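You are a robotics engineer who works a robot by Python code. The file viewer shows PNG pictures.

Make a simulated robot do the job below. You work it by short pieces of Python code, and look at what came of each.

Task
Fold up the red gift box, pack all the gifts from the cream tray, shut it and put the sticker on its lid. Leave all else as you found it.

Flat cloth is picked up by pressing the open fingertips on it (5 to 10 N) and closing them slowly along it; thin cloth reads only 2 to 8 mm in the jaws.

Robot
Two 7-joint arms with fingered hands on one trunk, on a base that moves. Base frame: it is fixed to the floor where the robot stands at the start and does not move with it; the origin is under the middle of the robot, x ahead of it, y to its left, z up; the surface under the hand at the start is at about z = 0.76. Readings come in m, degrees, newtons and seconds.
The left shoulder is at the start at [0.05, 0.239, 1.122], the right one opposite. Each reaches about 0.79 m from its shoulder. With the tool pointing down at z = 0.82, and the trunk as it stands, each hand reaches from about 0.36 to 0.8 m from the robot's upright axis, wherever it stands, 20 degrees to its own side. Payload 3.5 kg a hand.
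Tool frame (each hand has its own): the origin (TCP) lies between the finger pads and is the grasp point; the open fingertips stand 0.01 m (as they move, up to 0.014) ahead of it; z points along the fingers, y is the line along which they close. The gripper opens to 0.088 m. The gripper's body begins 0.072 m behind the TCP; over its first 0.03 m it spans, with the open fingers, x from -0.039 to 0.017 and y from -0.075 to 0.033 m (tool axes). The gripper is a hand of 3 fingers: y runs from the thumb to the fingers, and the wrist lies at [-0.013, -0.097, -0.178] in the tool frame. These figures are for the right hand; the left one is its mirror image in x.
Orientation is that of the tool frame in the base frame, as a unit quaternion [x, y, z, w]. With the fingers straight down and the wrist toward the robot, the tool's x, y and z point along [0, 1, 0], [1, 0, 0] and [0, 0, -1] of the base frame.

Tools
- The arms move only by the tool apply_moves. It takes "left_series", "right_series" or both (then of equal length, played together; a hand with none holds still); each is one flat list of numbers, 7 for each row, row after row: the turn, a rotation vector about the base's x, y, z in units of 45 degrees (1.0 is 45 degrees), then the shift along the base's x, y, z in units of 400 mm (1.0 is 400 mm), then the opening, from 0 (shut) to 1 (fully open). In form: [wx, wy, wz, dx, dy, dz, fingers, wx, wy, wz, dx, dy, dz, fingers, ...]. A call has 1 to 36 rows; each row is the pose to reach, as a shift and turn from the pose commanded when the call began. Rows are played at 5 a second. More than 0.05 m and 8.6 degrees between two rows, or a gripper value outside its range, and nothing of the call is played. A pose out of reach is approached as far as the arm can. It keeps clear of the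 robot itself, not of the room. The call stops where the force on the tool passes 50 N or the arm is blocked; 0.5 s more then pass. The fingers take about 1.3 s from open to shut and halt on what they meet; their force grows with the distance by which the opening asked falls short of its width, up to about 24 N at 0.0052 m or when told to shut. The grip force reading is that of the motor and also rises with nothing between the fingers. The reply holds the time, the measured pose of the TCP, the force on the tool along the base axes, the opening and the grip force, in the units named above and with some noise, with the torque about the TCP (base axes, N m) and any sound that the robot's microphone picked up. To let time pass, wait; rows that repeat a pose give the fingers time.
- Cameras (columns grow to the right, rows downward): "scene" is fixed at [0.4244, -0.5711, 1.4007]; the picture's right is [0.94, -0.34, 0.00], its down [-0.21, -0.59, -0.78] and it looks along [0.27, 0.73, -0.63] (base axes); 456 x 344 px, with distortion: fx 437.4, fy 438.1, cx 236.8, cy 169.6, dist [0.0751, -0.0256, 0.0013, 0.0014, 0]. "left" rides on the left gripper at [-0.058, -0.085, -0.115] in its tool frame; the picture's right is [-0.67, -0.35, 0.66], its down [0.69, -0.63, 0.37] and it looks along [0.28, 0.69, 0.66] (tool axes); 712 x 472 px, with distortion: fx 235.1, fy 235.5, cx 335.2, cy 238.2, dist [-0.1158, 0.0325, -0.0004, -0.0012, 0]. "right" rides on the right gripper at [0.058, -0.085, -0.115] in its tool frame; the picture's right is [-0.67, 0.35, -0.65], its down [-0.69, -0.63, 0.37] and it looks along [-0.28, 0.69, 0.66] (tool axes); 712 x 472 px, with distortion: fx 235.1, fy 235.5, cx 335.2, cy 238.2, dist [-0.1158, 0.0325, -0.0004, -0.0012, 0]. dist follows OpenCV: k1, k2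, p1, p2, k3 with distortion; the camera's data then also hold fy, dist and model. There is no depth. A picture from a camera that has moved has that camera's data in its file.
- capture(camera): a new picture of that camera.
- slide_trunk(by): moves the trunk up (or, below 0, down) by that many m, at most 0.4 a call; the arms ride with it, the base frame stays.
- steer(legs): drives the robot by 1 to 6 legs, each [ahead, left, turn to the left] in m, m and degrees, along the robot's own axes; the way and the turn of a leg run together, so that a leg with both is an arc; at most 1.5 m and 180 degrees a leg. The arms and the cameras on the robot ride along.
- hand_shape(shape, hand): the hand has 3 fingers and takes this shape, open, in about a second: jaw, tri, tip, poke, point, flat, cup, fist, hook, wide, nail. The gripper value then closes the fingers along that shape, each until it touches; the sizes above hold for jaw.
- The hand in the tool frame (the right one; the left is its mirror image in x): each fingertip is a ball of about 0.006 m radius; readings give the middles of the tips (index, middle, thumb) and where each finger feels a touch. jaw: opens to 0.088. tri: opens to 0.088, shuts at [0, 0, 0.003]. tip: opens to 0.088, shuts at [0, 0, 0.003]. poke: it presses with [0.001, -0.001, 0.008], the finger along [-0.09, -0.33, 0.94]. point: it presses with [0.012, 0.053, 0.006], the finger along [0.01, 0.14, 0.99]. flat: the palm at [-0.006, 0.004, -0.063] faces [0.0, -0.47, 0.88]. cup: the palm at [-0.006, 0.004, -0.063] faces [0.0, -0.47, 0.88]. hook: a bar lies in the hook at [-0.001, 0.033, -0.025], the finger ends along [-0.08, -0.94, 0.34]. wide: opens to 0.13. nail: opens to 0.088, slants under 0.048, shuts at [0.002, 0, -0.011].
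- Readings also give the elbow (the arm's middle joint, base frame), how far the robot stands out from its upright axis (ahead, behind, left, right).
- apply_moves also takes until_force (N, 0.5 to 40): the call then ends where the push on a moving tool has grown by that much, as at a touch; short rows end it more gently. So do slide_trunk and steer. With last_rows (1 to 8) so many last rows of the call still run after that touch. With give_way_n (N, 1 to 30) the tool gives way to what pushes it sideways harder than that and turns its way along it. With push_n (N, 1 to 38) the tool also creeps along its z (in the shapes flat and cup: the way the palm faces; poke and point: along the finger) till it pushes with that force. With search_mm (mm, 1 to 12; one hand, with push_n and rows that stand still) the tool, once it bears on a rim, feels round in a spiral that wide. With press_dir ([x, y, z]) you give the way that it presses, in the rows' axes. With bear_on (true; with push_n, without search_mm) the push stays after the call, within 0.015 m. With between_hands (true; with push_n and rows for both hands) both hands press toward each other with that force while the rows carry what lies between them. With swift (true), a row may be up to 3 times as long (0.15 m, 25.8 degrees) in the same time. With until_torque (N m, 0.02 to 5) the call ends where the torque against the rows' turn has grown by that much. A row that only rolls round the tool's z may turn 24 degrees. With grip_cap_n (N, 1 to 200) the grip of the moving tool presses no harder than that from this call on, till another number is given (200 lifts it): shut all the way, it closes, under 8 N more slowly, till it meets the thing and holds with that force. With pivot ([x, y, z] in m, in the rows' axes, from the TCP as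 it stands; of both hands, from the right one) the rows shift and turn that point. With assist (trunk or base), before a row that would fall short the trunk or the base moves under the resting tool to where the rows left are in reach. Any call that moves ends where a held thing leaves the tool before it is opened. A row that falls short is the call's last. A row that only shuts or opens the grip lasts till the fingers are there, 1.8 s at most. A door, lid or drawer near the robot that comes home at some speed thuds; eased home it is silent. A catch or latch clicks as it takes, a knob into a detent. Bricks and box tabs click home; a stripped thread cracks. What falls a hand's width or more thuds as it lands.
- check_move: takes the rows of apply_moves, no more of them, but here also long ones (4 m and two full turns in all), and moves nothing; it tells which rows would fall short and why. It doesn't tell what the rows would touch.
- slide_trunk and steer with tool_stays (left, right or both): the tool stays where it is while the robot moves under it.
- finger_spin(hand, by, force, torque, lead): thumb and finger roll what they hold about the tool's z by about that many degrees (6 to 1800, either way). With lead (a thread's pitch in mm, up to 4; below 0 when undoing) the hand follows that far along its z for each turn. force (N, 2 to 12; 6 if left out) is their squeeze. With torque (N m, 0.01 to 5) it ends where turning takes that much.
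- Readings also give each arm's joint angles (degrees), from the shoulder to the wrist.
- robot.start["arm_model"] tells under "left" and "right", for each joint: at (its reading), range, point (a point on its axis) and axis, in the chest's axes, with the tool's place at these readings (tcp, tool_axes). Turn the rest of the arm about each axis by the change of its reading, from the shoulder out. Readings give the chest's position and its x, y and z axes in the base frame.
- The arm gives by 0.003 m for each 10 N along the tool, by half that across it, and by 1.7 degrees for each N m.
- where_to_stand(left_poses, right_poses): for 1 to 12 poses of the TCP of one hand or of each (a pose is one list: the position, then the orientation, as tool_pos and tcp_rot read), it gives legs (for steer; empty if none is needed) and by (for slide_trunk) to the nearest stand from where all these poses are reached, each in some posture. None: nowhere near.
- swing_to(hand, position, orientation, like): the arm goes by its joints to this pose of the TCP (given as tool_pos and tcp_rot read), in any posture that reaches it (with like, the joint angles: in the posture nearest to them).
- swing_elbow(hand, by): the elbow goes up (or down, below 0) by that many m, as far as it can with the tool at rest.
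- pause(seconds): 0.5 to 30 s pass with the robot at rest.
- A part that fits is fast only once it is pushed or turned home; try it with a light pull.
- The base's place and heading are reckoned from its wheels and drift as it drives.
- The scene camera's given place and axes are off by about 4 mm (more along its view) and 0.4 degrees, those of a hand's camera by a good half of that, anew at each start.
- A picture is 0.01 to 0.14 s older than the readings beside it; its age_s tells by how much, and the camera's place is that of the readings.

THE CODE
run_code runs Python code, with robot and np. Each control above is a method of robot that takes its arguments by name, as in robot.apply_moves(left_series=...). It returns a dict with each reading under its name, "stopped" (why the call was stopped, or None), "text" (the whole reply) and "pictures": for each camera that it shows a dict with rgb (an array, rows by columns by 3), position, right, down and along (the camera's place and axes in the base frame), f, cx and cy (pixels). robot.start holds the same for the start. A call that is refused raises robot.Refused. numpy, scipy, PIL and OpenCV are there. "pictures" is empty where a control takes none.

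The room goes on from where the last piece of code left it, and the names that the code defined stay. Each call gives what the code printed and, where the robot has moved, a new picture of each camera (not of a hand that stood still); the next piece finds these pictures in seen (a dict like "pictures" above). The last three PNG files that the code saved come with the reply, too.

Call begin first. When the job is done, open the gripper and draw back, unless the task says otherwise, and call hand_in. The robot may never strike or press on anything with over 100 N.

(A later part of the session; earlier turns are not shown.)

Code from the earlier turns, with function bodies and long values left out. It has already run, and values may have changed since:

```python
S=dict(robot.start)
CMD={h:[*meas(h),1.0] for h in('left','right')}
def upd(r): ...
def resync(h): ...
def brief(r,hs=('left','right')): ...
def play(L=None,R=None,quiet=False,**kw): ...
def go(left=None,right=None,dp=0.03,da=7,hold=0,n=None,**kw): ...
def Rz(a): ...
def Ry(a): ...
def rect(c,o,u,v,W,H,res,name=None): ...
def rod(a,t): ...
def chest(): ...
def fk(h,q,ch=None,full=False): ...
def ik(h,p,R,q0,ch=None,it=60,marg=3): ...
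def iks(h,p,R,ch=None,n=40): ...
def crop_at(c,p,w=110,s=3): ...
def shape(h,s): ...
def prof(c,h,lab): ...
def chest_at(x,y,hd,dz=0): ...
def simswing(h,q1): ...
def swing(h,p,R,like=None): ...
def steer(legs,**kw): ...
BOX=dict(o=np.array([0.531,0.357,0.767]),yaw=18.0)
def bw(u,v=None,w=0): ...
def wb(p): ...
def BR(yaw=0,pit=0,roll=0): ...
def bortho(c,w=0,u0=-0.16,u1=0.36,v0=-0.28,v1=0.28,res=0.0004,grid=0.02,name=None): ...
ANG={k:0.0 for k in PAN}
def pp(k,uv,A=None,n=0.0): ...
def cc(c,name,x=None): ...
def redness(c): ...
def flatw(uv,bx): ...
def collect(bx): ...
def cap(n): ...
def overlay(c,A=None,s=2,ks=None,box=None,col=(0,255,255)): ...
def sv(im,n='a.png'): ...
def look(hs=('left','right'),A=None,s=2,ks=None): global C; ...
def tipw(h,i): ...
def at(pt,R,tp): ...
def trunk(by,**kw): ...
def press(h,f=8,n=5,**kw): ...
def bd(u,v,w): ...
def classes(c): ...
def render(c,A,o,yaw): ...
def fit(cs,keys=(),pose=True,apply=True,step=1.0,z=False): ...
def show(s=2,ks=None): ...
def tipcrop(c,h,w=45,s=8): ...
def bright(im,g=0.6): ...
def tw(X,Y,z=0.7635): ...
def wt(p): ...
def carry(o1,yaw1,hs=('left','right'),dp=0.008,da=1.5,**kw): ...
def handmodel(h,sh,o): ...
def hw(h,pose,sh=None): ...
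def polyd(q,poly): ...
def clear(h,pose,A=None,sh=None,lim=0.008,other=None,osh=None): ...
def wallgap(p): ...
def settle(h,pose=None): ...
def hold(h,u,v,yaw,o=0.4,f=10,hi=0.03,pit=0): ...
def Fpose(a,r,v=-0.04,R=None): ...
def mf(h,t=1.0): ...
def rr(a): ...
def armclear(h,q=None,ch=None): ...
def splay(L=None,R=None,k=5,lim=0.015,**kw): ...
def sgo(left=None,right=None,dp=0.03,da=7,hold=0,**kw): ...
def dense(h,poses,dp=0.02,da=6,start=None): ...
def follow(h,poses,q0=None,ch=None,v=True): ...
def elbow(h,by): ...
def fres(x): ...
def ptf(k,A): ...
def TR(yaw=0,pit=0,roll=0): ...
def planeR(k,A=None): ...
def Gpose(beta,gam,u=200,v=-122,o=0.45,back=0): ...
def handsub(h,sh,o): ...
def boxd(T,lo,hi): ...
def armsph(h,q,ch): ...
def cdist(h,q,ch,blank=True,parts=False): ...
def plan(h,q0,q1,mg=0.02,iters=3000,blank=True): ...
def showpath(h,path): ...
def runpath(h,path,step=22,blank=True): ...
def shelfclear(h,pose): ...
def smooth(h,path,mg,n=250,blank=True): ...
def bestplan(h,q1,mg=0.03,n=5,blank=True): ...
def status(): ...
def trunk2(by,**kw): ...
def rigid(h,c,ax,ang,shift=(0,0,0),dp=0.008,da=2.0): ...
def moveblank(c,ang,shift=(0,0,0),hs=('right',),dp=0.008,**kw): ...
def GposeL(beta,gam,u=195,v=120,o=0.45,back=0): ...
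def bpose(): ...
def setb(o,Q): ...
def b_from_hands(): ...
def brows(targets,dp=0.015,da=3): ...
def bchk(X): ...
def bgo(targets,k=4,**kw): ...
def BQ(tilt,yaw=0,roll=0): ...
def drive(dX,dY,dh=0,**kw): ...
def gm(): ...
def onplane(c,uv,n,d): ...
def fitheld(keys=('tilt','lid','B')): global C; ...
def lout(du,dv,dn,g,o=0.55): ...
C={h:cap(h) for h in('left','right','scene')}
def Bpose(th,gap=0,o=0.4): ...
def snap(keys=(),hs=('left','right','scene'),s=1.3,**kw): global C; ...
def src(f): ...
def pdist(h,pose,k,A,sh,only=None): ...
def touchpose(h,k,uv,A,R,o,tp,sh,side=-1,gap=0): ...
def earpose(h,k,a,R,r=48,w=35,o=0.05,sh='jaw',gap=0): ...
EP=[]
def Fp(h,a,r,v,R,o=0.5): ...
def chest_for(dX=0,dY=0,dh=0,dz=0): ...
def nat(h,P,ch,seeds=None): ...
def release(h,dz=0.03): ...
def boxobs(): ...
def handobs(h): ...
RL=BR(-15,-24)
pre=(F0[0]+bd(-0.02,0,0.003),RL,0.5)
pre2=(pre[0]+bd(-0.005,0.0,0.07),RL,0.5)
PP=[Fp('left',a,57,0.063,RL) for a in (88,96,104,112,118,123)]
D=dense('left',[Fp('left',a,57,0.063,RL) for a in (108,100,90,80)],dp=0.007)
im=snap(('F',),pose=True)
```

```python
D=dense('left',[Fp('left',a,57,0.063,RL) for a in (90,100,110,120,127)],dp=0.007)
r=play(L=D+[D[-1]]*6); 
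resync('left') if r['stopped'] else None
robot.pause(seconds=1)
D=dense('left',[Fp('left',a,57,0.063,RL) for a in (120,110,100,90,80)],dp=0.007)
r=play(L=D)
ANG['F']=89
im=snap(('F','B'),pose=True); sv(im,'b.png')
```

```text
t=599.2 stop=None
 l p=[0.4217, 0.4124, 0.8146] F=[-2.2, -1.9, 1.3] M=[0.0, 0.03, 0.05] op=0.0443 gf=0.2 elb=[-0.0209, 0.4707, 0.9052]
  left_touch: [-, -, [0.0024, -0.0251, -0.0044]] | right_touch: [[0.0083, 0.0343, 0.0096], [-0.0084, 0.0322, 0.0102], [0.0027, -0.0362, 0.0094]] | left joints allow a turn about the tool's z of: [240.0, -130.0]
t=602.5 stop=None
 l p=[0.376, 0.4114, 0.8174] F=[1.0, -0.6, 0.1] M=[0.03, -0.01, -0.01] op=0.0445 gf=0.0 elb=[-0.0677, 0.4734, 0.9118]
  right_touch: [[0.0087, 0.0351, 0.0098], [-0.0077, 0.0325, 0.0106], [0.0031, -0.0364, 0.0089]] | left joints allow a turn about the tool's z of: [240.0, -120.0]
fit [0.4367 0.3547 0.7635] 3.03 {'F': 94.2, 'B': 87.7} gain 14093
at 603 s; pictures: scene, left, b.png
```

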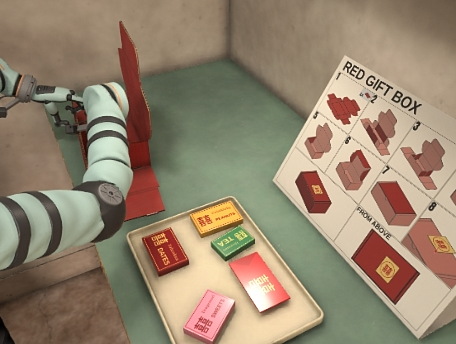

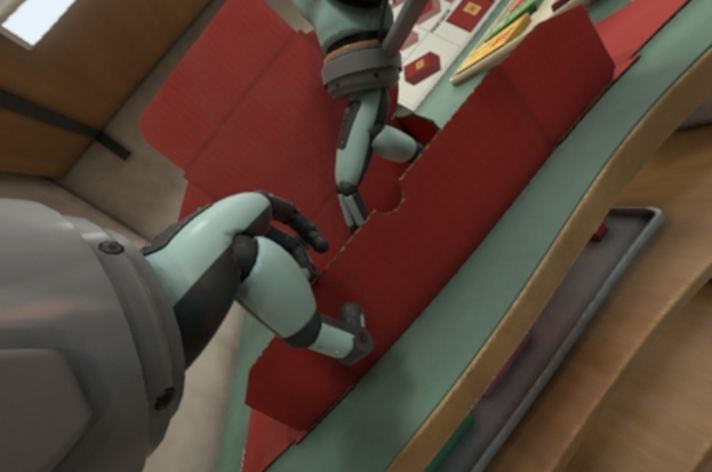

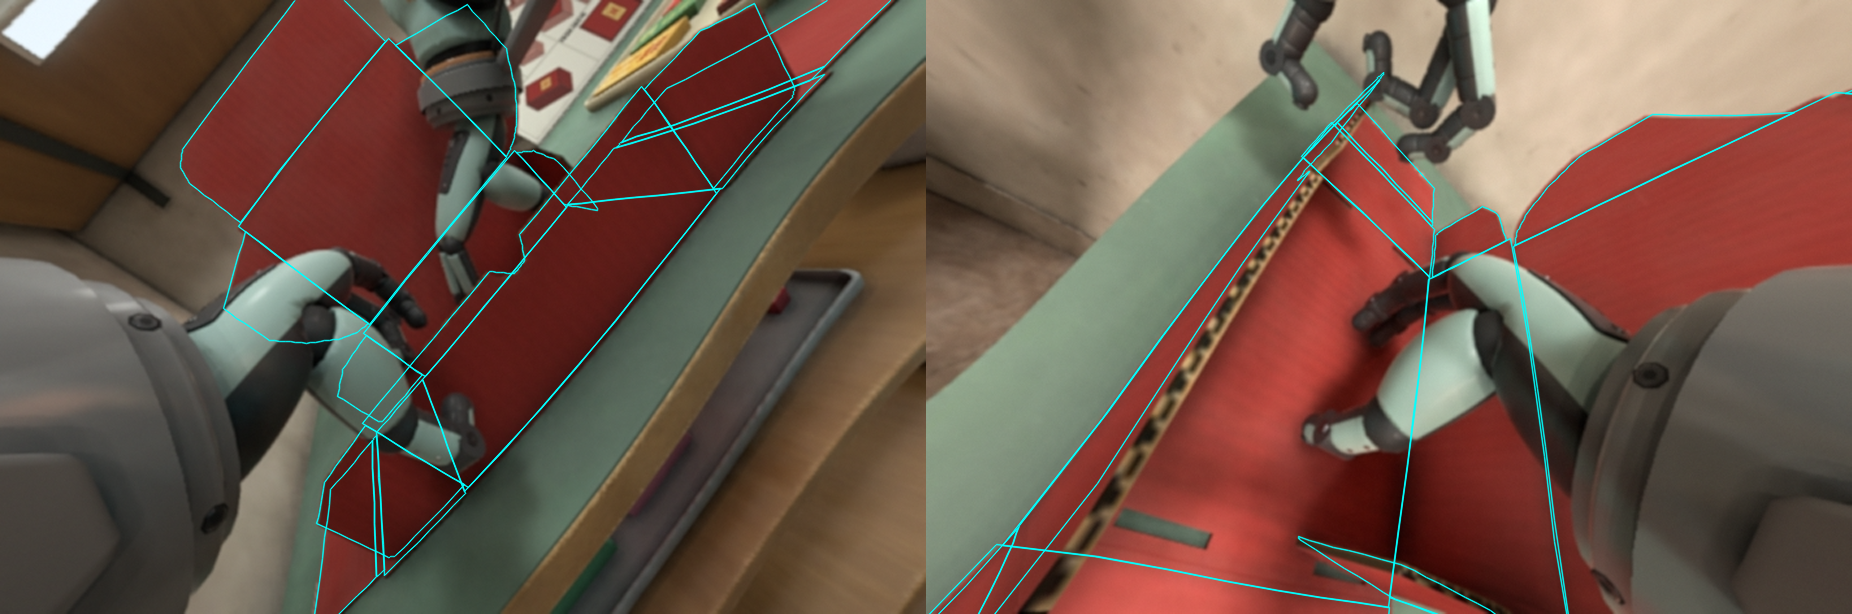

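```python
ANG['F']=95.5
p,R,o=CMD['left']
sgo(left=(p+bd(0.004,0,0.04),R,0.5),quiet=True)
RG=BR(0)
def Fgrip(a,v,w=0.052,o=0.4,R=None): return (bw(pp('F',(-69-w*1000,v*1000),dict(ANG,F=a),-1.5)),R or BR(0),o)
G=Fgrip(95.5,0.05)
sgo(left=(G[0]+[0,0,0.045],RG,0.5),quiet=True)
shape('left','jaw')
go(left=(None,None,0.4),n=2,quiet=True)
print(clear('left',G,None,'jaw',0.012,other=CMD['right'],osh='jaw'))
sgo(left=G,dp=0.012,quiet=True)
go(left=(None,None,0.0),n=1,grip_cap_n=200)
G=Fgrip(88,0.05,o=0.0)
go(left=G,dp=0.003,hold=1)
ANG['F']=88
im=snap(('F','B'),pose=True); sv(im,'b.png')
```

```text
{'other:index-index': 30}
t=611.7 stop=None
 l p=[0.3709, 0.4014, 0.8121] F=[-0.9, 0.1, 0.3] M=[0.0, 0.01, 0.03] op=0.0 gf=24.4 elb=[0.0015, 0.4955, 0.9519]
  left_touch: [[-0.0042, 0.0012, 0.0023], [0.0085, 0.0013, 0.002], [0.0002, -0.0019, 0.002]] | right_touch: [-, [-0.0077, 0.032, 0.0096], [0.0033, -0.0372, 0.009]] | left joints allow a turn about the tool's z of: [270.0, -70.0]
t=612.8 stop=None
 l p=[0.3645, 0.4005, 0.8136] F=[1.8, 4.2, 0.1] M=[-0.01, -0.06, 0.03] op=0.0 gf=23.4 elb=[-0.0062, 0.4954, 0.9534]
  left_touch: [[-0.004, -0.0012, 0.0036], [0.011, 0.0009, 0.0017], [0.0, -0.0036, 0.0023]] | right_touch: [-, [-0.0073, 0.0321, 0.01], [0.0036, -0.0371, 0.0091]] | left joints allow a turn about the tool's z of: [270.0, -70.0]
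fit [0.434  0.3557 0.7635] 3.13 {'F': 90.5, 'B': 87.6} gain 2754
at 613 s; pictures: scene, left, b.png
```

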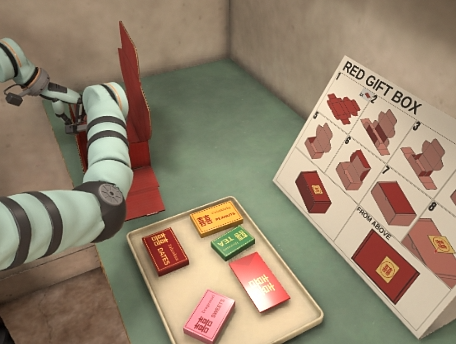

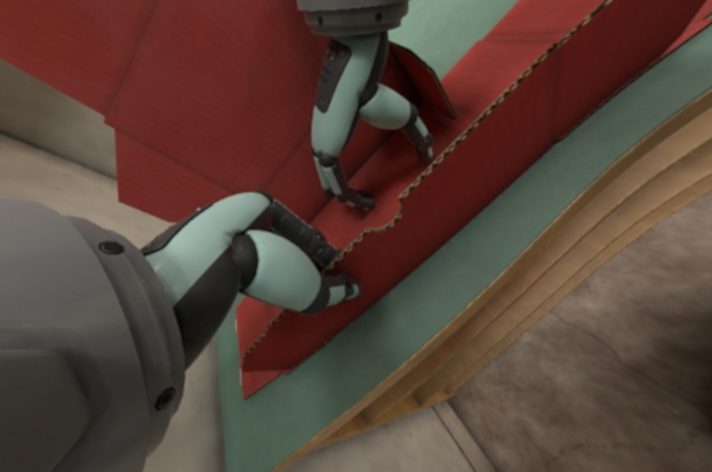

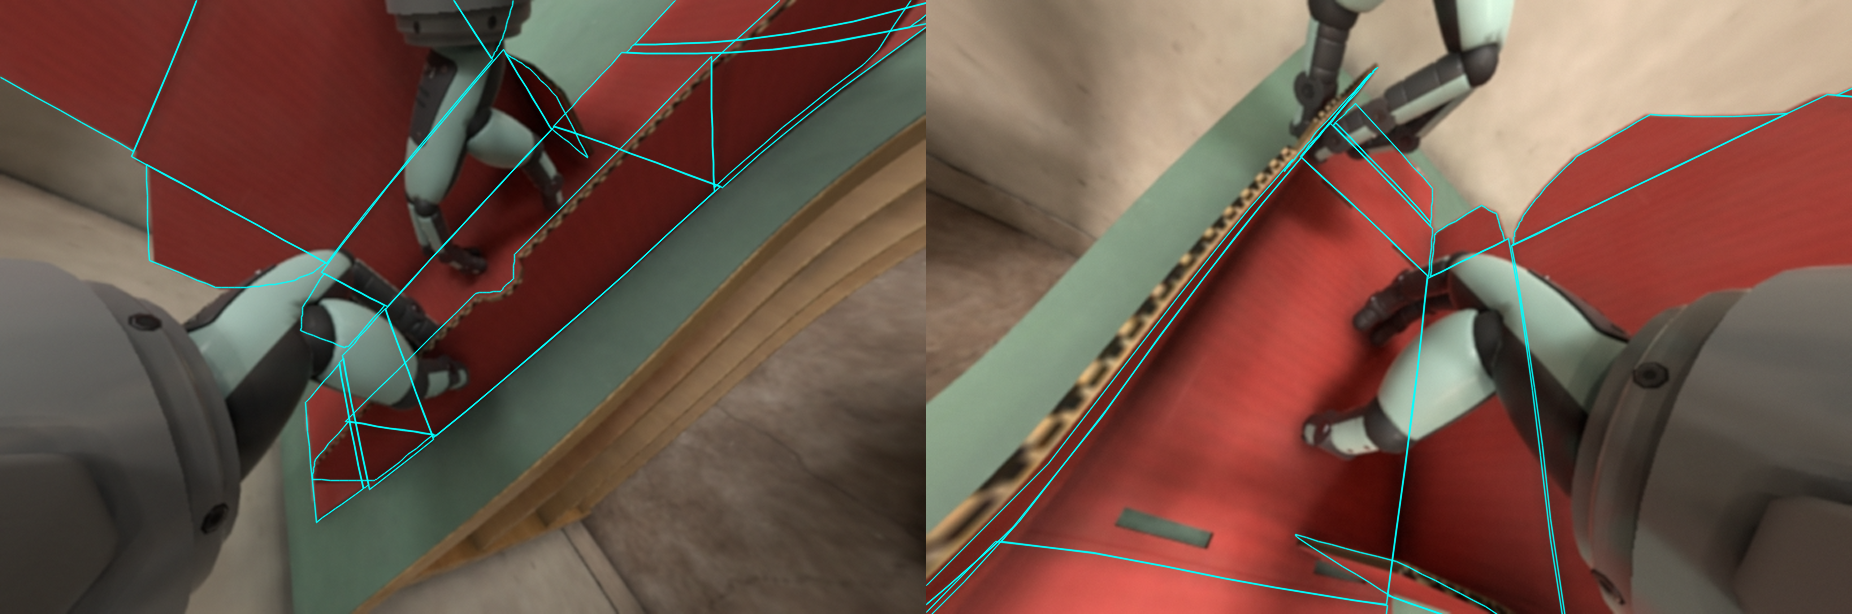

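```python
p,R,o=CMD['left']
go(left=(p+bd(-0.002,-0.001,0),R,0.0),hold=1,quiet=True)
release('right')
press('left',10,n=5,press_dir=[0,0,-1])
sgo(right=(bw(0.0,-0.04,0.11),BR(78,0),0.6),quiet=True)
RE=BR(70,-25)
sgo(right=(bw(-0.06,-0.17,0.11),RE,0.05))
ANG['F']=88
im=snap(('F','B','eBR'),pose=True); sv(im,'b.png')
EP=[]
for a in (0,15,30,45,60,75,90,105,118,128):
    Rr=Rz(BOX['yaw'])*Ry(np.interp(a,[0,60,120],[-12,-8,0]))*Rz(-BOX['yaw'])*BR(np.interp(a,[0,120],[65,88]),-28)
    P=earpose('right','eFR',a,Rr,r=np.interp(a,[0,60,120],[52,50,48]),w=22); EP.append(P); A=dict(ANG,eFR=a)
    print(a,wb(P[0]).round(3),pdist('right',P,'eFR',A,'jaw')[1:],clear('right',P,A,'jaw',lim=0.012,other=CMD['left'],osh='jaw'))
pre=(EP[0][0]+bd(-0.015,-0.005,0),EP[0][1],0.05); pre2=(pre[0]+bd(-0.005,0,0.08),EP[0][1],0.05)
q=follow('right',[pre2,pre]+EP)
```

```text
t=617.3 stop=None
 l p=[0.3626, 0.4006, 0.8118] F=[0.0, 1.3, 11.8] M=[-0.01, 0.02, 0.06] op=0.0 gf=24.1 elb=[-0.0077, 0.4946, 0.9507]
  left_touch: [[-0.0045, -0.0017, 0.0027], [0.0081, 0.0003, 0.0027], [0.0005, -0.0029, 0.0013]] | left joints allow a turn about the tool's z of: [220.0, -70.0]
HALT at row 5 {'right': (0.004, 0.569)}
t=620.8 stop=None
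 l p=[0.363, 0.4004, 0.8116] F=[-0.3, 2.5, 10.0] M=[0.03, 0.02, 0.02] op=0.0 gf=24.2 elb=[-0.0065, 0.4941, 0.9497]
 r p=[0.3873, 0.181, 0.875] F=[-0.3, -0.3, -0.1] M=[-0.05, -0.01, -0.04] op=0.0046 gf=0.1 elb=[0.3849, -0.2316, 0.8631]
  left_touch: [[-0.005, -0.0005, 0.0033], [0.0086, 0.0002, 0.003], [-0.0011, -0.0026, 0.0027]] | right joints allow a turn about the tool's z of: [60.0, -280.0]
Traceback (most recent call last):
  File "code123", line 7, in <module>
    sgo(right=(bw(-0.06,-0.17,0.11),RE,0.05))
    ~~~^^^^^^^^^^^^^^^^^^^^^^^^^^^^^^^^^^^^^^
  File "code46", line 23, in sgo
    return splay(X.get('left'),X.get('right'),**kw)
  File "code46", line 16, in splay
    print('HALT at row',i+k,ac); brief(r); raise RuntimeError('halt')
                                           ^^^^^^^^^^^^^^^^^^^^^^^^^^
RuntimeError: halt
at 621 s; pictures: scene, right
```

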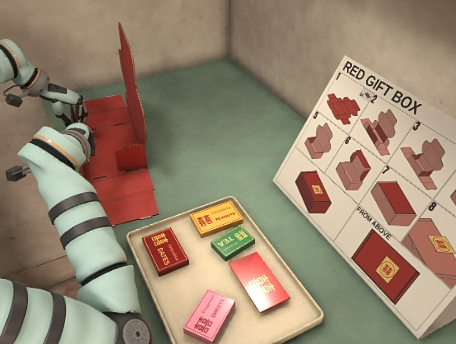

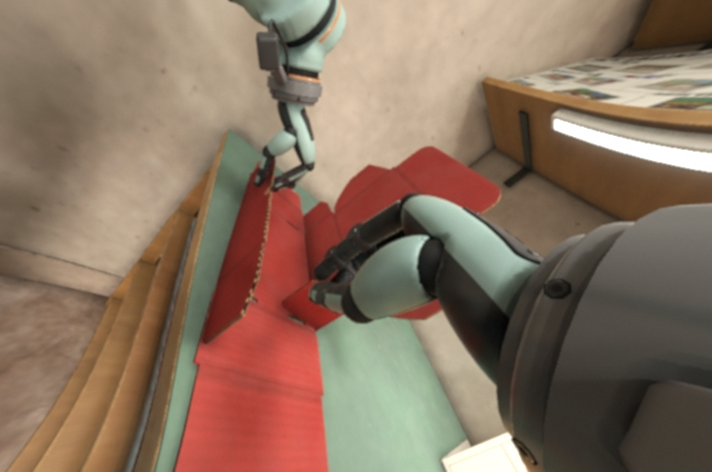

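```python
elbow('right',0.13)
EZ={'right':0.93,'left':0.0}
def splay(L=None,R=None,k=5,lim=0.015,**kw):
    n=len(L or R); q=kw.pop('quiet',False); i=0; retry=0
    while i<n:
        for h,X in(('left',L),('right',R)):
            e=wt(np.array(S[h+'_elbow']))
            if X and e[2]<EZ[h] and e[0]>0.24:
                r=robot.swing_elbow(hand=h,by=0.08); upd(r); print('  elbow up',h,S[h+'_elbow'])
        r=play(L[i:i+k] if L else None,R[i:i+k] if R else None,quiet=True,**kw)
        ac={h:armclear(h) for h,X in(('left',L),('right',R)) if X}
        if r['stopped'] or 'out of reach' in r['text'] or min(a[0] for a in ac.values())<lim or min(a[1] for a in ac.values())<0.008:
            print('HALT at row',i+k,ac); brief(r); raise RuntimeError('halt')
        i+=k
    if not q: brief(r,list(ac)); print(ac)
    return r
ANG['F']=88
im=snap(('F','B','eBR'),pose=True); sv(im,'b.png')
EP=[]
for a in (0,15,30,45,60,75,90,105,118,128):
    Rr=Rz(BOX['yaw'])*Ry(np.interp(a,[0,60,120],[-12,-8,0]))*Rz(-BOX['yaw'])*BR(np.interp(a,[0,120],[65,88]),-25)
    P=earpose('right','eFR',a,Rr,r=np.interp(a,[0,60,120],[52,50,48]),w=22); EP.append(P); A=dict(ANG,eFR=a)
    print(a,wb(P[0]).round(3),pdist('right',P,'eFR',A,'jaw')[1:],clear('right',P,A,'jaw',lim=0.012,other=CMD['left'],osh='jaw'))
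pre=(EP[0][0]+bd(-0.015,-0.005,0),EP[0][1],0.05); pre2=(pre[0]+bd(-0.005,0,0.08),EP[0][1],0.05)
q=follow('right',[pre2,pre]+EP)
```

```text
t=621.9 stop=None
 r p=[0.386, 0.1817, 0.8741] F=[-0.5, -0.9, -0.3] M=[0.01, 0.02, -0.03] op=0.0048 gf=0.1 elb=[0.4634, -0.2412, 0.9949]
  left_touch: [[-0.0048, 0.0, 0.0042], [0.0082, -0.0002, 0.0033], [-0.0002, -0.0038, 0.0017]]
[70.0, 50.9, -68.0, 131.8, 35.1, -62.9, 80.3] (0.127, 0.569)
fit [0.4293 0.3508 0.7635] 0.67 {'F': 103.6, 'B': 87.8, 'eBR': 101.7} gain 13440
0 [-0.082 -0.16   0.028] ('middle', array([ -99.35146163, -155.47708195,   -7.03754309])) {'eFR:thumb': 12, 'eFR:middle': 2}
15 [-0.068 -0.162  0.025] ('middle', array([ -99.12461284, -156.94650136,   -7.03674223])) {'eFR:index': 12, 'eFR:middle': 2}
30 [-0.056 -0.162  0.022] ('middle', array([-112.18110203, -151.05686618,   -8.03408327])) {'eFR:index': 10, 'eFR:middle': 2, 'SR:thumb': 10}
45 [-0.044 -0.159  0.019] ('middle', array([-111.8585145 , -152.9373118 ,   -8.03156259])) {'eFR:index': 8, 'eFR:middle': 2, 'SR:thumb': 7, 'table:thumb': 10}
60 [-0.032 -0.152  0.017] ('middle', array([-111.53438261, -155.24685613,   -8.02996286])) {'eFR:index': 5, 'eFR:middle': 2, 'SR:thumb': 4, 'SR:index': 11, 'table:thumb': 7}
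75 [-0.023 -0.144  0.014] ('middle', array([-135.53535031, -149.58388966,   -8.91787606])) {'eFR:index': 2, 'eFR:middle': 2, 'SR:thumb': 2, 'SR:index': 9, 'SR:middle': 11, 'table:thumb': 5}
90 [-0.015 -0.135  0.013] ('index', array([-131.14386461, -140.51404009,   -9.02144462])) {'eFR:index': 2, 'eFR:middle': 4, 'SR:thumb': 0, 'SR:index': 7, 'SR:middle': 8, 'table:thumb': 3, 'table:index': 10, 'table:middle': 11}
105 [-0.01  -0.125  0.011] ('index', array([-131.38761588, -145.57777277,   -9.08399696])) {'base:index': 8, 'base:middle': 8, 'eFR:index': 1, 'eFR:middle': 7, 'eBR:middle': 7, 'SR:thumb': -1, 'SR:index': 6, 'SR:middle': 7, 'table:thumb': 2, 'table:index': 9, 'table:middle': 10}
118 [-0.007 -0.113  0.01 ] ('index', array([-131.6081464 , -150.35997107,   -9.0748836 ])) {'base:thumb': 5, 'base:index': 6, 'base:middle': 6, 'eFR:index': 1, 'eFR:middle': 10, 'eBR:index': 10, 'eBR:middle': -3, 'SR:thumb': -2, 'SR:index': 7, 'SR:middle': 7, 'table:thumb': 1, 'table:index': 9, 'table:middle': 9}
128 [-0.007 -0.103  0.01 ] ('index', array([-131.64284524, -154.15366081,   -9.07288097])) {'base:thumb': -2, 'base:index': 6, 'base:middle': 6, 'eFR:index': 1, 'eFR:middle': 12, 'eBR:index': 10, 'eBR:middle': -4, 'SR:thumb': -2, 'table:thumb': 1, 'table:index': 9, 'table:middle': 9}
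   [ 64.  34. -73. 138.  25. -98.  91.] marg 6 elb [ 0.44 -0.18  0.93] (0.064, 0.547)
   [ 60.  35. -83. 128.   8. -86.  93.] marg 16 elb [ 0.42 -0.2   0.91] (0.038, 0.547)
   [ 61.  36. -82. 126.   8. -82.  93.] marg 18 elb [ 0.43 -0.2   0.92] (0.043, 0.544)
   [ 64.  40. -83. 125.   8. -74.  92.] marg 19 elb [ 0.44 -0.21  0.94] (0.046, 0.551)
   [ 66.  43. -84. 124.   7. -66.  91.] marg 20 elb [ 0.45 -0.22  0.95] (0.036, 0.555)
   [ 69.  45. -85. 121.   7. -58.  89.] marg 23 elb [ 0.46 -0.22  0.97] (0.029, 0.556)
   [ 71.  46. -86. 118.   6. -50.  88.] marg 26 elb [ 0.46 -0.22  0.98] (0.027, 0.553)
   [ 74.  46. -87. 114.   7. -41.  86.] marg 30 elb [ 0.47 -0.21  0.99] (0.026, 0.548)
   [ 77.  46. -89. 109.   7. -33.  84.] marg 35 elb [ 0.47 -0.21  1.  ] (0.025, 0.542)
   [ 79.  45. -90. 105.   7. -25.  82.] marg 39 elb [ 0.47 -0.2   1.01] (0.05, 0.533)
   [ 81.  43. -92. 100.   8. -19.  81.] marg 44 elb [ 0.47 -0.18  1.02] (0.049, 0.523)
   [ 82.  41. -92.  98.   8. -18.  81.] marg 46 elb [ 0.47 -0.17  1.02] (0.049, 0.513)
at 622 s; pictures: scene, b.png
```

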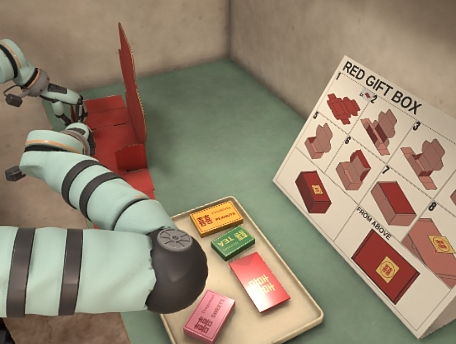

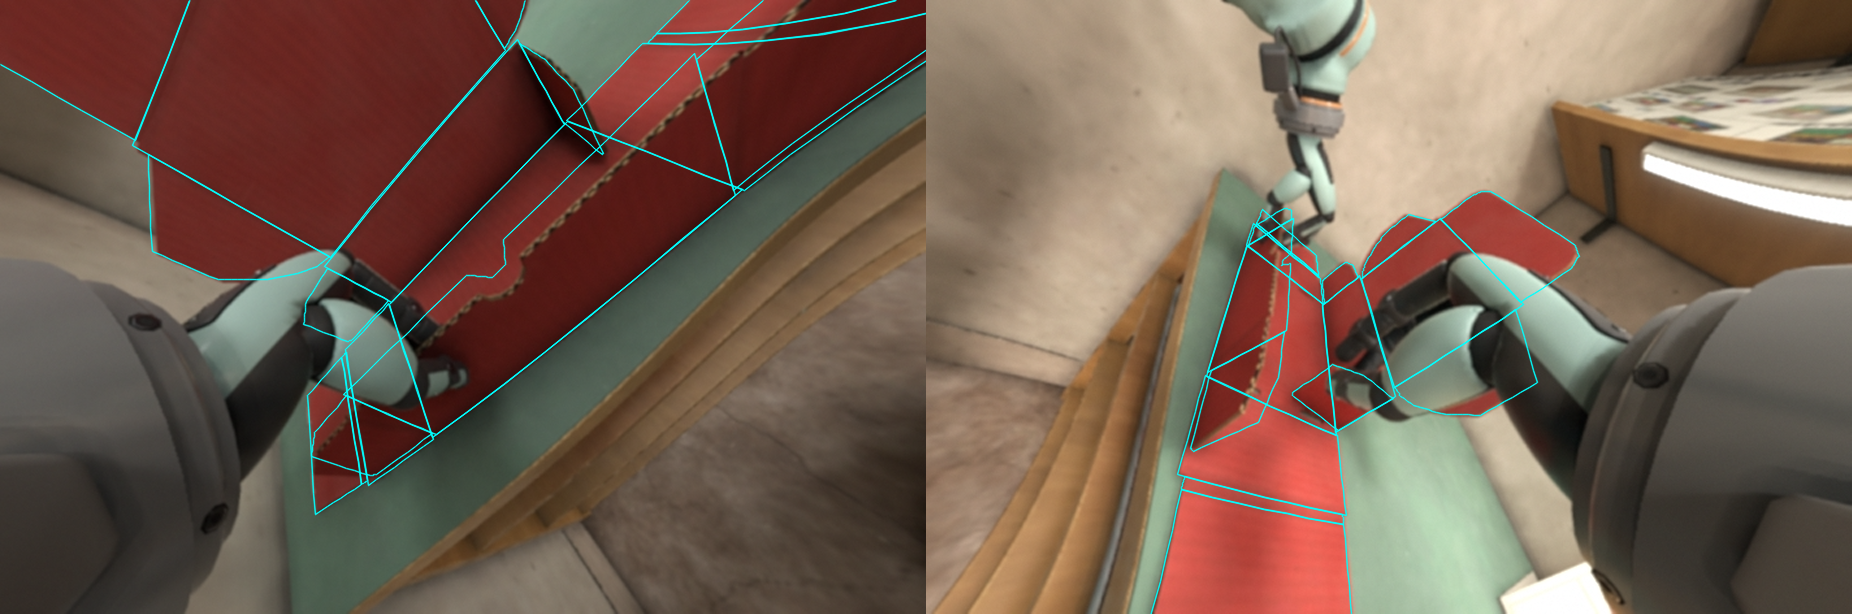

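```python
def Ffromgrip(h='left'):
    t=(tipw(h,0)+tipw(h,1))/4+tipw(h,2)/2; q=wb(t); return 90+np.degrees(np.arctan2(q[0]+0.069+0.0015,q[2])),q
print(Ffromgrip()); ANG['F']=Ffromgrip()[0]
fit(list(C.values()),('B','eBR')); print(Ffromgrip()); ANG['F']=Ffromgrip()[0]
sv(np.hstack([overlay(C[h],s=1.3) for h in('left','right')]))
EP=[]
for a in (0,15,30,45,60,75,90,105,118,126):
    Rr=Rz(BOX['yaw'])*Ry(np.interp(a,[0,60,120],[-12,-8,0]))*Rz(-BOX['yaw'])*BR(np.interp(a,[0,120],[70,90]),-25)
    P=earpose('right','eFR',a,Rr,r=np.interp(a,[0,60,120],[52,48,42]),w=23); EP.append(P); A=dict(ANG,eFR=a)
    print(a,wb(P[0]).round(3),pdist('right',P,'eFR',A,'jaw')[1:],clear('right',P,A,'jaw',lim=0.012,other=CMD['left'],osh='jaw'))
```

```text
(np.float64(93.79760207530208), array([-0.06746699,  0.05089699,  0.04569304]))
fit [0.4293 0.3508 0.7635] 0.67 {'B': 87.8, 'eBR': 101.7} gain 0
(np.float64(93.79911288543188), array([-0.06746578,  0.05089495,  0.04569304]))
0 [-0.087 -0.16   0.027] ('middle', array([ -98.52687041, -154.4224903 ,   -7.03589439])) {'eFR:middle': 2}
15 [-0.075 -0.162  0.026] ('middle', array([-111.87916651, -148.8157547 ,   -8.03252428])) {'eFR:middle': 2}
30 [-0.062 -0.162  0.025] ('middle', array([-111.59949739, -150.53333606,   -8.02947405])) {'eFR:index': 11, 'eFR:middle': 2}
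45 [-0.05  -0.159  0.025] ('middle', array([-111.3247952, -152.7127214,   -8.0274829])) {'eFR:index': 9, 'eFR:middle': 2}
60 [-0.038 -0.153  0.024] ('middle', array([-132.15101029, -150.632502  ,   -8.85920736])) {'eFR:index': 6, 'eFR:middle': 2, 'SR:thumb': 11}
75 [-0.029 -0.145  0.023] ('middle', array([-131.85240336, -153.7486989 ,   -8.85831382])) {'eFR:index': 3, 'eFR:middle': 2, 'SR:thumb': 11}
90 [-0.022 -0.135  0.023] ('index', array([-133.91433514, -142.75151912,   -9.02160309])) {'eFR:index': 2, 'eFR:middle': 4, 'SR:thumb': 10}
105 [-0.017 -0.124  0.022] ('index', array([-134.09978885, -146.7156511 ,   -9.0981443 ])) {'eFR:index': 2, 'eFR:middle': 7, 'SR:thumb': 10}
118 [-0.016 -0.113  0.022] ('index', array([-134.26211808, -150.18834023,   -9.00429298])) {'eFR:index': 2, 'eFR:middle': 9, 'eBR:middle': 6, 'SR:thumb': 10}
126 [-0.016 -0.105  0.022] ('index', array([-134.28719735, -152.60373547,   -8.88080254])) {'base:thumb': 10, 'eFR:index': 2, 'eFR:middle': 11, 'eBR:middle': 6, 'SR:thumb': 10}
at 622 s; pictures: a.png
```

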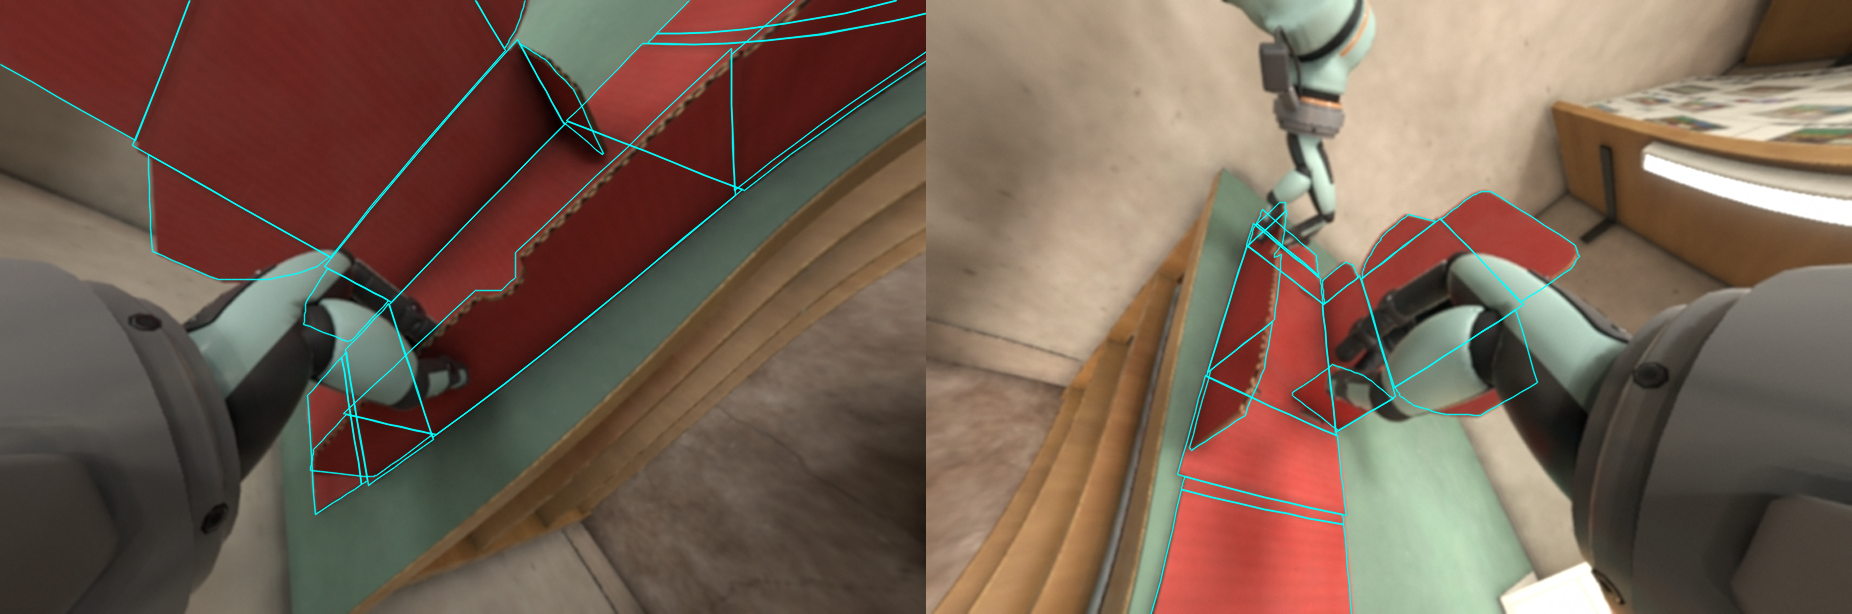

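```python
def nudge(h,d,f=10,n=4,rot=None):
    d=np.array(d); rv=np.zeros(3) if rot is None else np.array(rot)/45
    rows=[float(x) for t in list(np.linspace(0,1,n+1)[1:])+[1,1] for x in (*(rv*t),*(d*t/0.4),CMD[h][2])]
    r=robot.apply_moves(**{h+'_series':rows},push_n=f,bear_on=True,press_dir=[0,0,-1]); upd(r); resync(h); brief(r,[h]); return r
nudge('left',bd(-0.0055,0,0),12)
ANG['F']=88
im=snap(('B','eBR'),pose=True); print(Ffromgrip()); ANG['F']=Ffromgrip()[0]
sv(np.hstack([overlay(C[h],s=1.3) for h in('left','right')]))
```

```text
t=623.3 stop=None
 l p=[0.3578, 0.3994, 0.8112] F=[1.4, 1.8, 12.7] M=[0.04, -0.03, 0.02] op=0.0 gf=24.0 elb=[-0.0104, 0.4955, 0.9478]
  left_touch: [[-0.0053, 0.0005, 0.0042], [0.0086, 0.0018, 0.0024], [-0.0009, -0.0035, 0.002]] | left joints allow a turn about the tool's z of: [270.0, -70.0]
fit [0.4311 0.3506 0.7635] 0.86 {'B': 88.1, 'eBR': 101.3} gain 874
(np.float64(85.36714848900037), array([-0.07418049,  0.05078184,  0.04541842]))
at 623 s; pictures: scene, left, a.png
```

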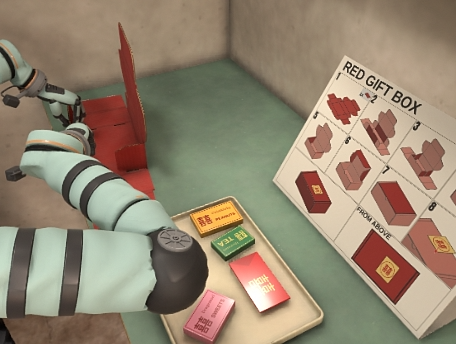

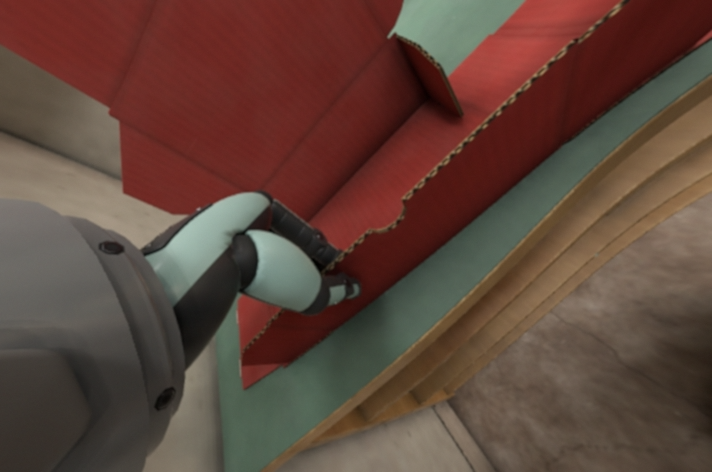

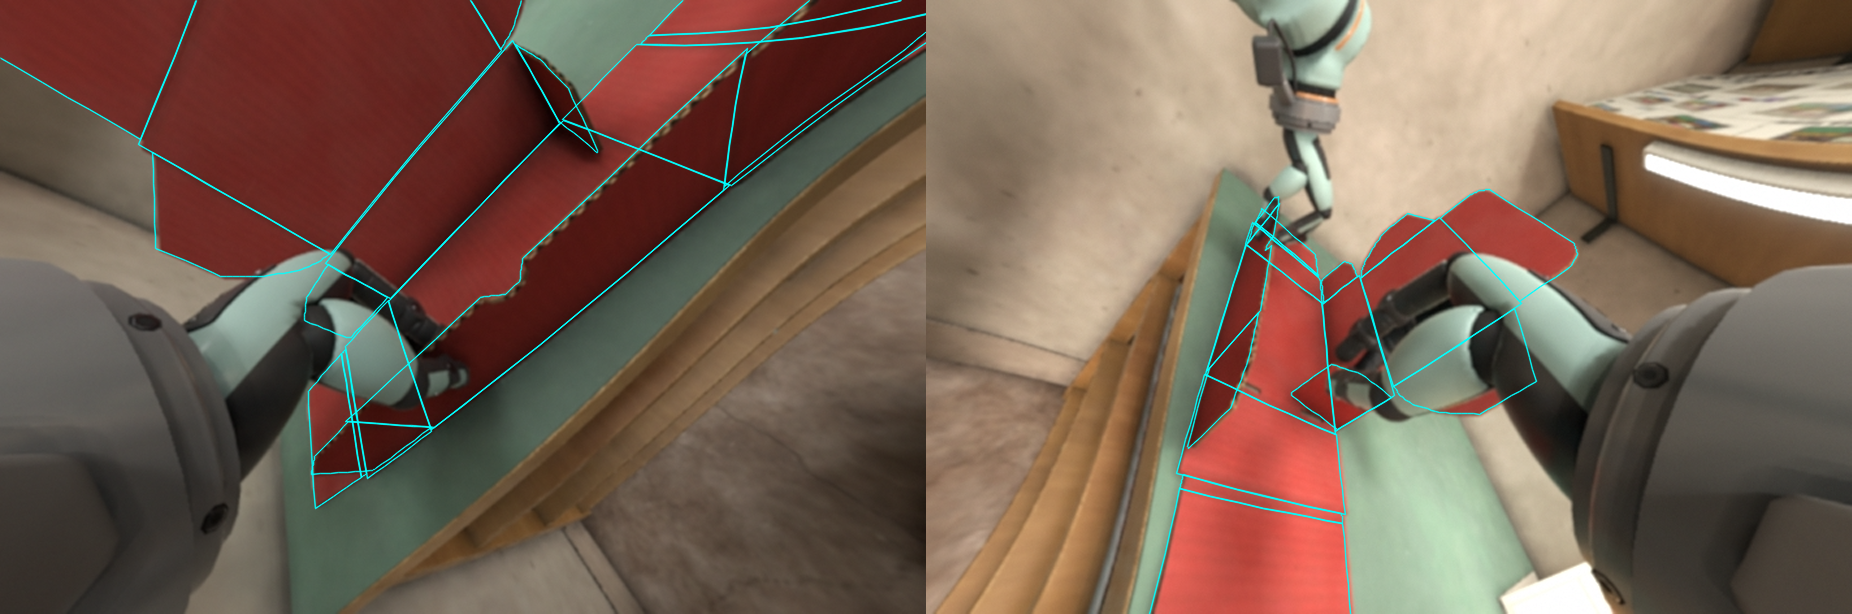

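```python
ANG['F']=86.5
EP=[]
for a in (0,15,30,45,60,75,90,105,118,126):
    Rr=Rz(BOX['yaw'])*Ry(np.interp(a,[0,60,120],[-12,-8,0]))*Rz(-BOX['yaw'])*BR(np.interp(a,[0,120],[70,90]),-25)
    P=earpose('right','eFR',a,Rr,r=np.interp(a,[0,60,120],[50,48,43]),w=np.interp(a,[0,90],[23,19])); EP.append(P); A=dict(ANG,eFR=a)
    print(a,wb(P[0]).round(3),clear('right',P,A,'jaw',lim=0.010,other=CMD['left'],osh='jaw'))
pre=(EP[0][0]+bd(-0.015,-0.005,0),EP[0][1],0.05); pre2=(pre[0]+bd(-0.005,0,0.08),EP[0][1],0.05)
resync('right')
D=dense('right',[pre2,pre]); print([c for c in (clear('right',P,None,'jaw',0.008) for P in D) if c])
q=follow('right',[pre2,pre]+EP,v=False); assert q is not None
splay(R=D)
D=dense('right',EP[:5],dp=0.007,da=4); splay(R=D,k=6)
ANG['eFR']=60
im=snap(('B','eBR'),pose=True); print(Ffromgrip()); sv(im)
```

```text
0 [-0.092 -0.158  0.024] {'eFR:middle': 1}
15 [-0.08  -0.161  0.024] {'eFR:middle': 1}
30 [-0.068 -0.163  0.025] {'eFR:middle': 1}
45 [-0.055 -0.161  0.025] {'eFR:index': 9, 'eFR:middle': 2}
60 [-0.042 -0.156  0.025] {'eFR:index': 6, 'eFR:middle': 2}
75 [-0.032 -0.147  0.025] {'eFR:index': 3, 'eFR:middle': 2}
90 [-0.024 -0.135  0.024] {'eFR:index': 2, 'eFR:middle': 3}
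105 [-0.019 -0.123  0.025] {'eFR:index': 2, 'eFR:middle': 6}
118 [-0.019 -0.11   0.025] {'eFR:index': 2, 'eFR:middle': 9, 'eBR:middle': 9}
126 [-0.02  -0.102  0.025] {'eFR:index': 2}
[]
  elbow up right [0.4689, -0.1605, 1.0067]
t=626.8 stop=None
 r p=[0.3253, 0.1876, 0.7896] F=[0.9, -0.5, 0.6] M=[-0.03, -0.01, 0.0] op=0.0048 gf=0.0 elb=[0.4547, -0.1641, 0.9753]
  left_touch: [[-0.0049, 0.0001, 0.0041], [0.0104, 0.0001, 0.0023], [-0.002, -0.003, 0.0021]] | right joints allow a turn about the tool's z of: [90.0, -140.0]
{'right': (0.071, 0.552)}
t=630.0 stop=None
 r p=[0.3896, 0.1929, 0.7894] F=[-0.1, -1.1, 0.5] M=[0.07, -0.01, 0.01] op=0.0048 gf=0.0 elb=[0.4787, -0.1936, 1.0432]
  left_touch: [[-0.0054, -0.0004, 0.0034], [0.0089, 0.0011, 0.0028], [-0.0006, -0.0023, 0.0016]] | right_touch: [-, [-0.0104, 0.0382, -0.0208], -] | right joints allow a turn about the tool's z of: [120.0, -190.0]
{'right': (0.04, 0.562)}
fit [0.4306 0.3496 0.7635] 0.84 {'B': 88.5, 'eBR': 102.4} gain 198
(np.float64(86.89088883459088), array([-0.07294266,  0.05183469,  0.04497005]))
at 630 s; pictures: scene, right, a.png
```

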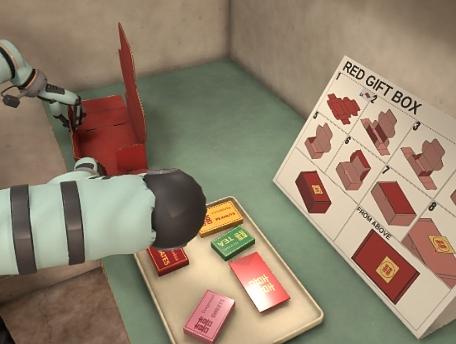

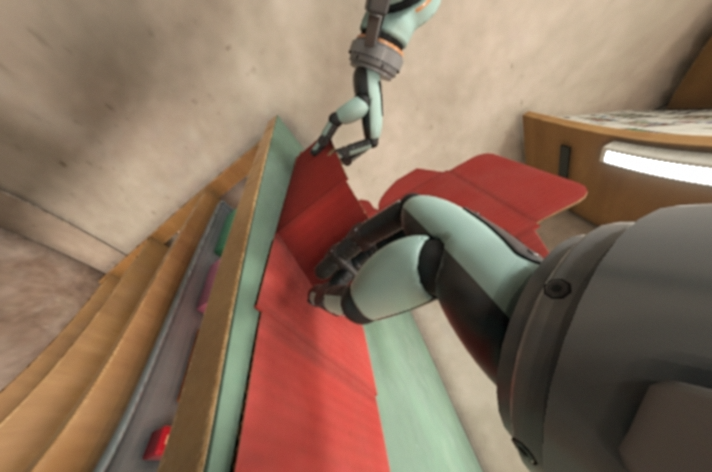

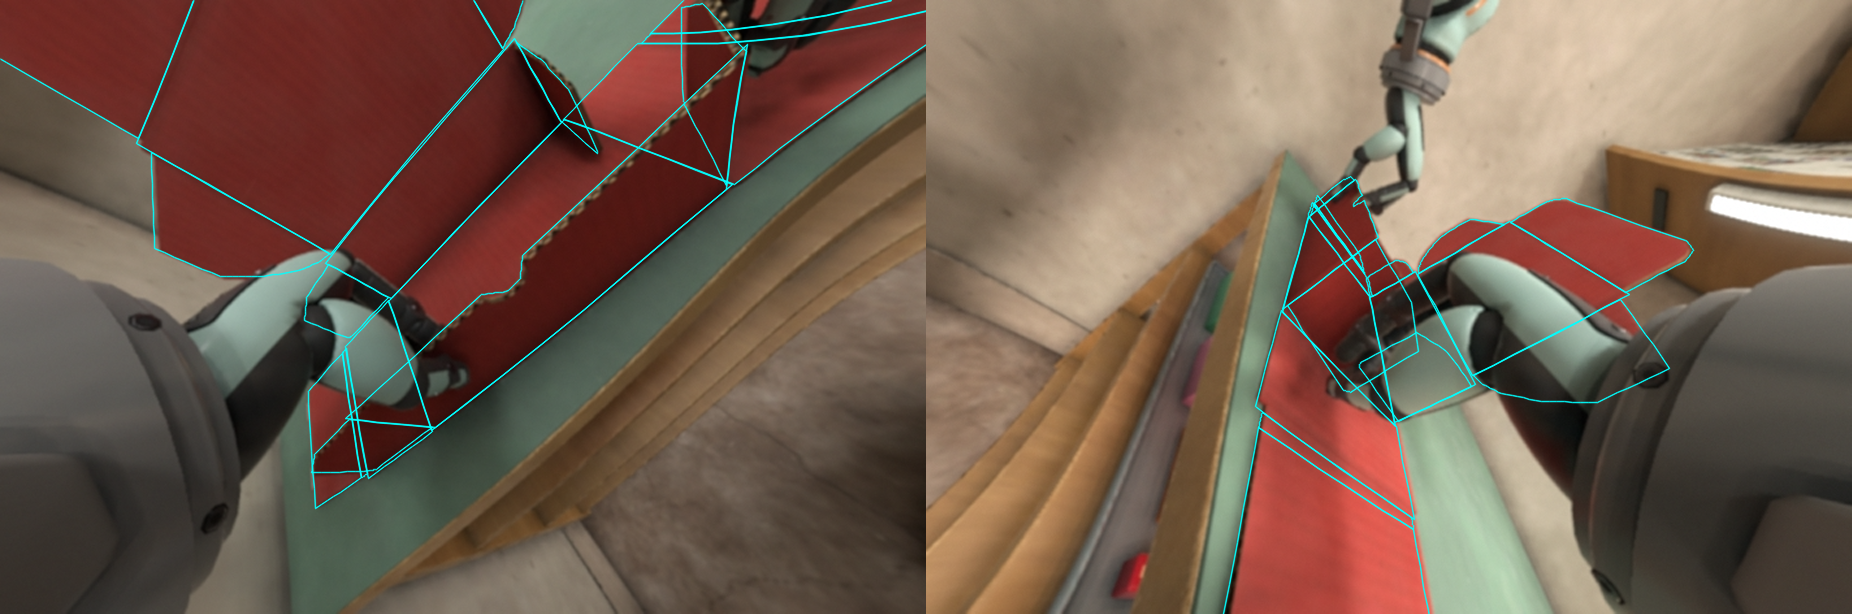

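```python
D=dense('right',EP[5:],dp=0.007,da=4); splay(R=D,k=6); print(mf('right',2.5))
ANG['eFR']=126
C={h:cap(h) for h in('left','right')}; sv(np.hstack([overlay(C[h],s=1.3) for h in('left','right')]),'a.png')
back=(EP[-1][0]+bd(0.0,-0.06,0.01),EP[-1][1],0.05)
sgo(right=back,dp=0.01,quiet=True)
sgo(right=(bw(-0.02,-0.18,0.11),BR(85,-15),0.05))
ANG['eFR']=95
im=snap(('B','eBR','eFR'),pose=True); print(Ffromgrip()); sv(im,'b.png')
```

```text
t=633.2 stop=None
 r p=[0.4109, 0.2462, 0.789] F=[-0.3, -0.9, -0.4] M=[0.02, -0.01, -0.02] op=0.0056 gf=0.2 elb=[0.4788, -0.1588, 1.051]
  left_touch: [[-0.005, 0.0002, 0.0044], [0.0083, 0.0013, 0.0038], [-0.0011, -0.0035, 0.0017]] | right_touch: [[0.008, 0.0209, -0.0068], -, -] | right joints allow a turn about the tool's z of: [130.0, -240.0]
{'right': (0.065, 0.514)}
[ 0.89 -0.71 -0.5 ]
t=638.8 stop=None
 r p=[0.412, 0.169, 0.8739] F=[0.6, 1.1, -0.2] M=[-0.03, -0.04, 0.01] op=0.0047 gf=0.2 elb=[0.4641, -0.1969, 1.1956]
  left_touch: [[-0.0047, -0.0004, 0.0038], [0.0093, 0.0001, 0.003], [0.0003, -0.0031, 0.001]] | right joints allow a turn about the tool's z of: [80.0, -300.0]
{'right': (0.142, 0.575)}
fit [0.4309 0.3516 0.7635] 0.41 {'B': 88.3, 'eBR': 99.8, 'eFR': 105.9} gain 438
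(np.float64(86.77998068517151), array([-0.07299757,  0.04954649,  0.04439407]))
at 639 s; pictures: scene, right, a.png, b.png
```

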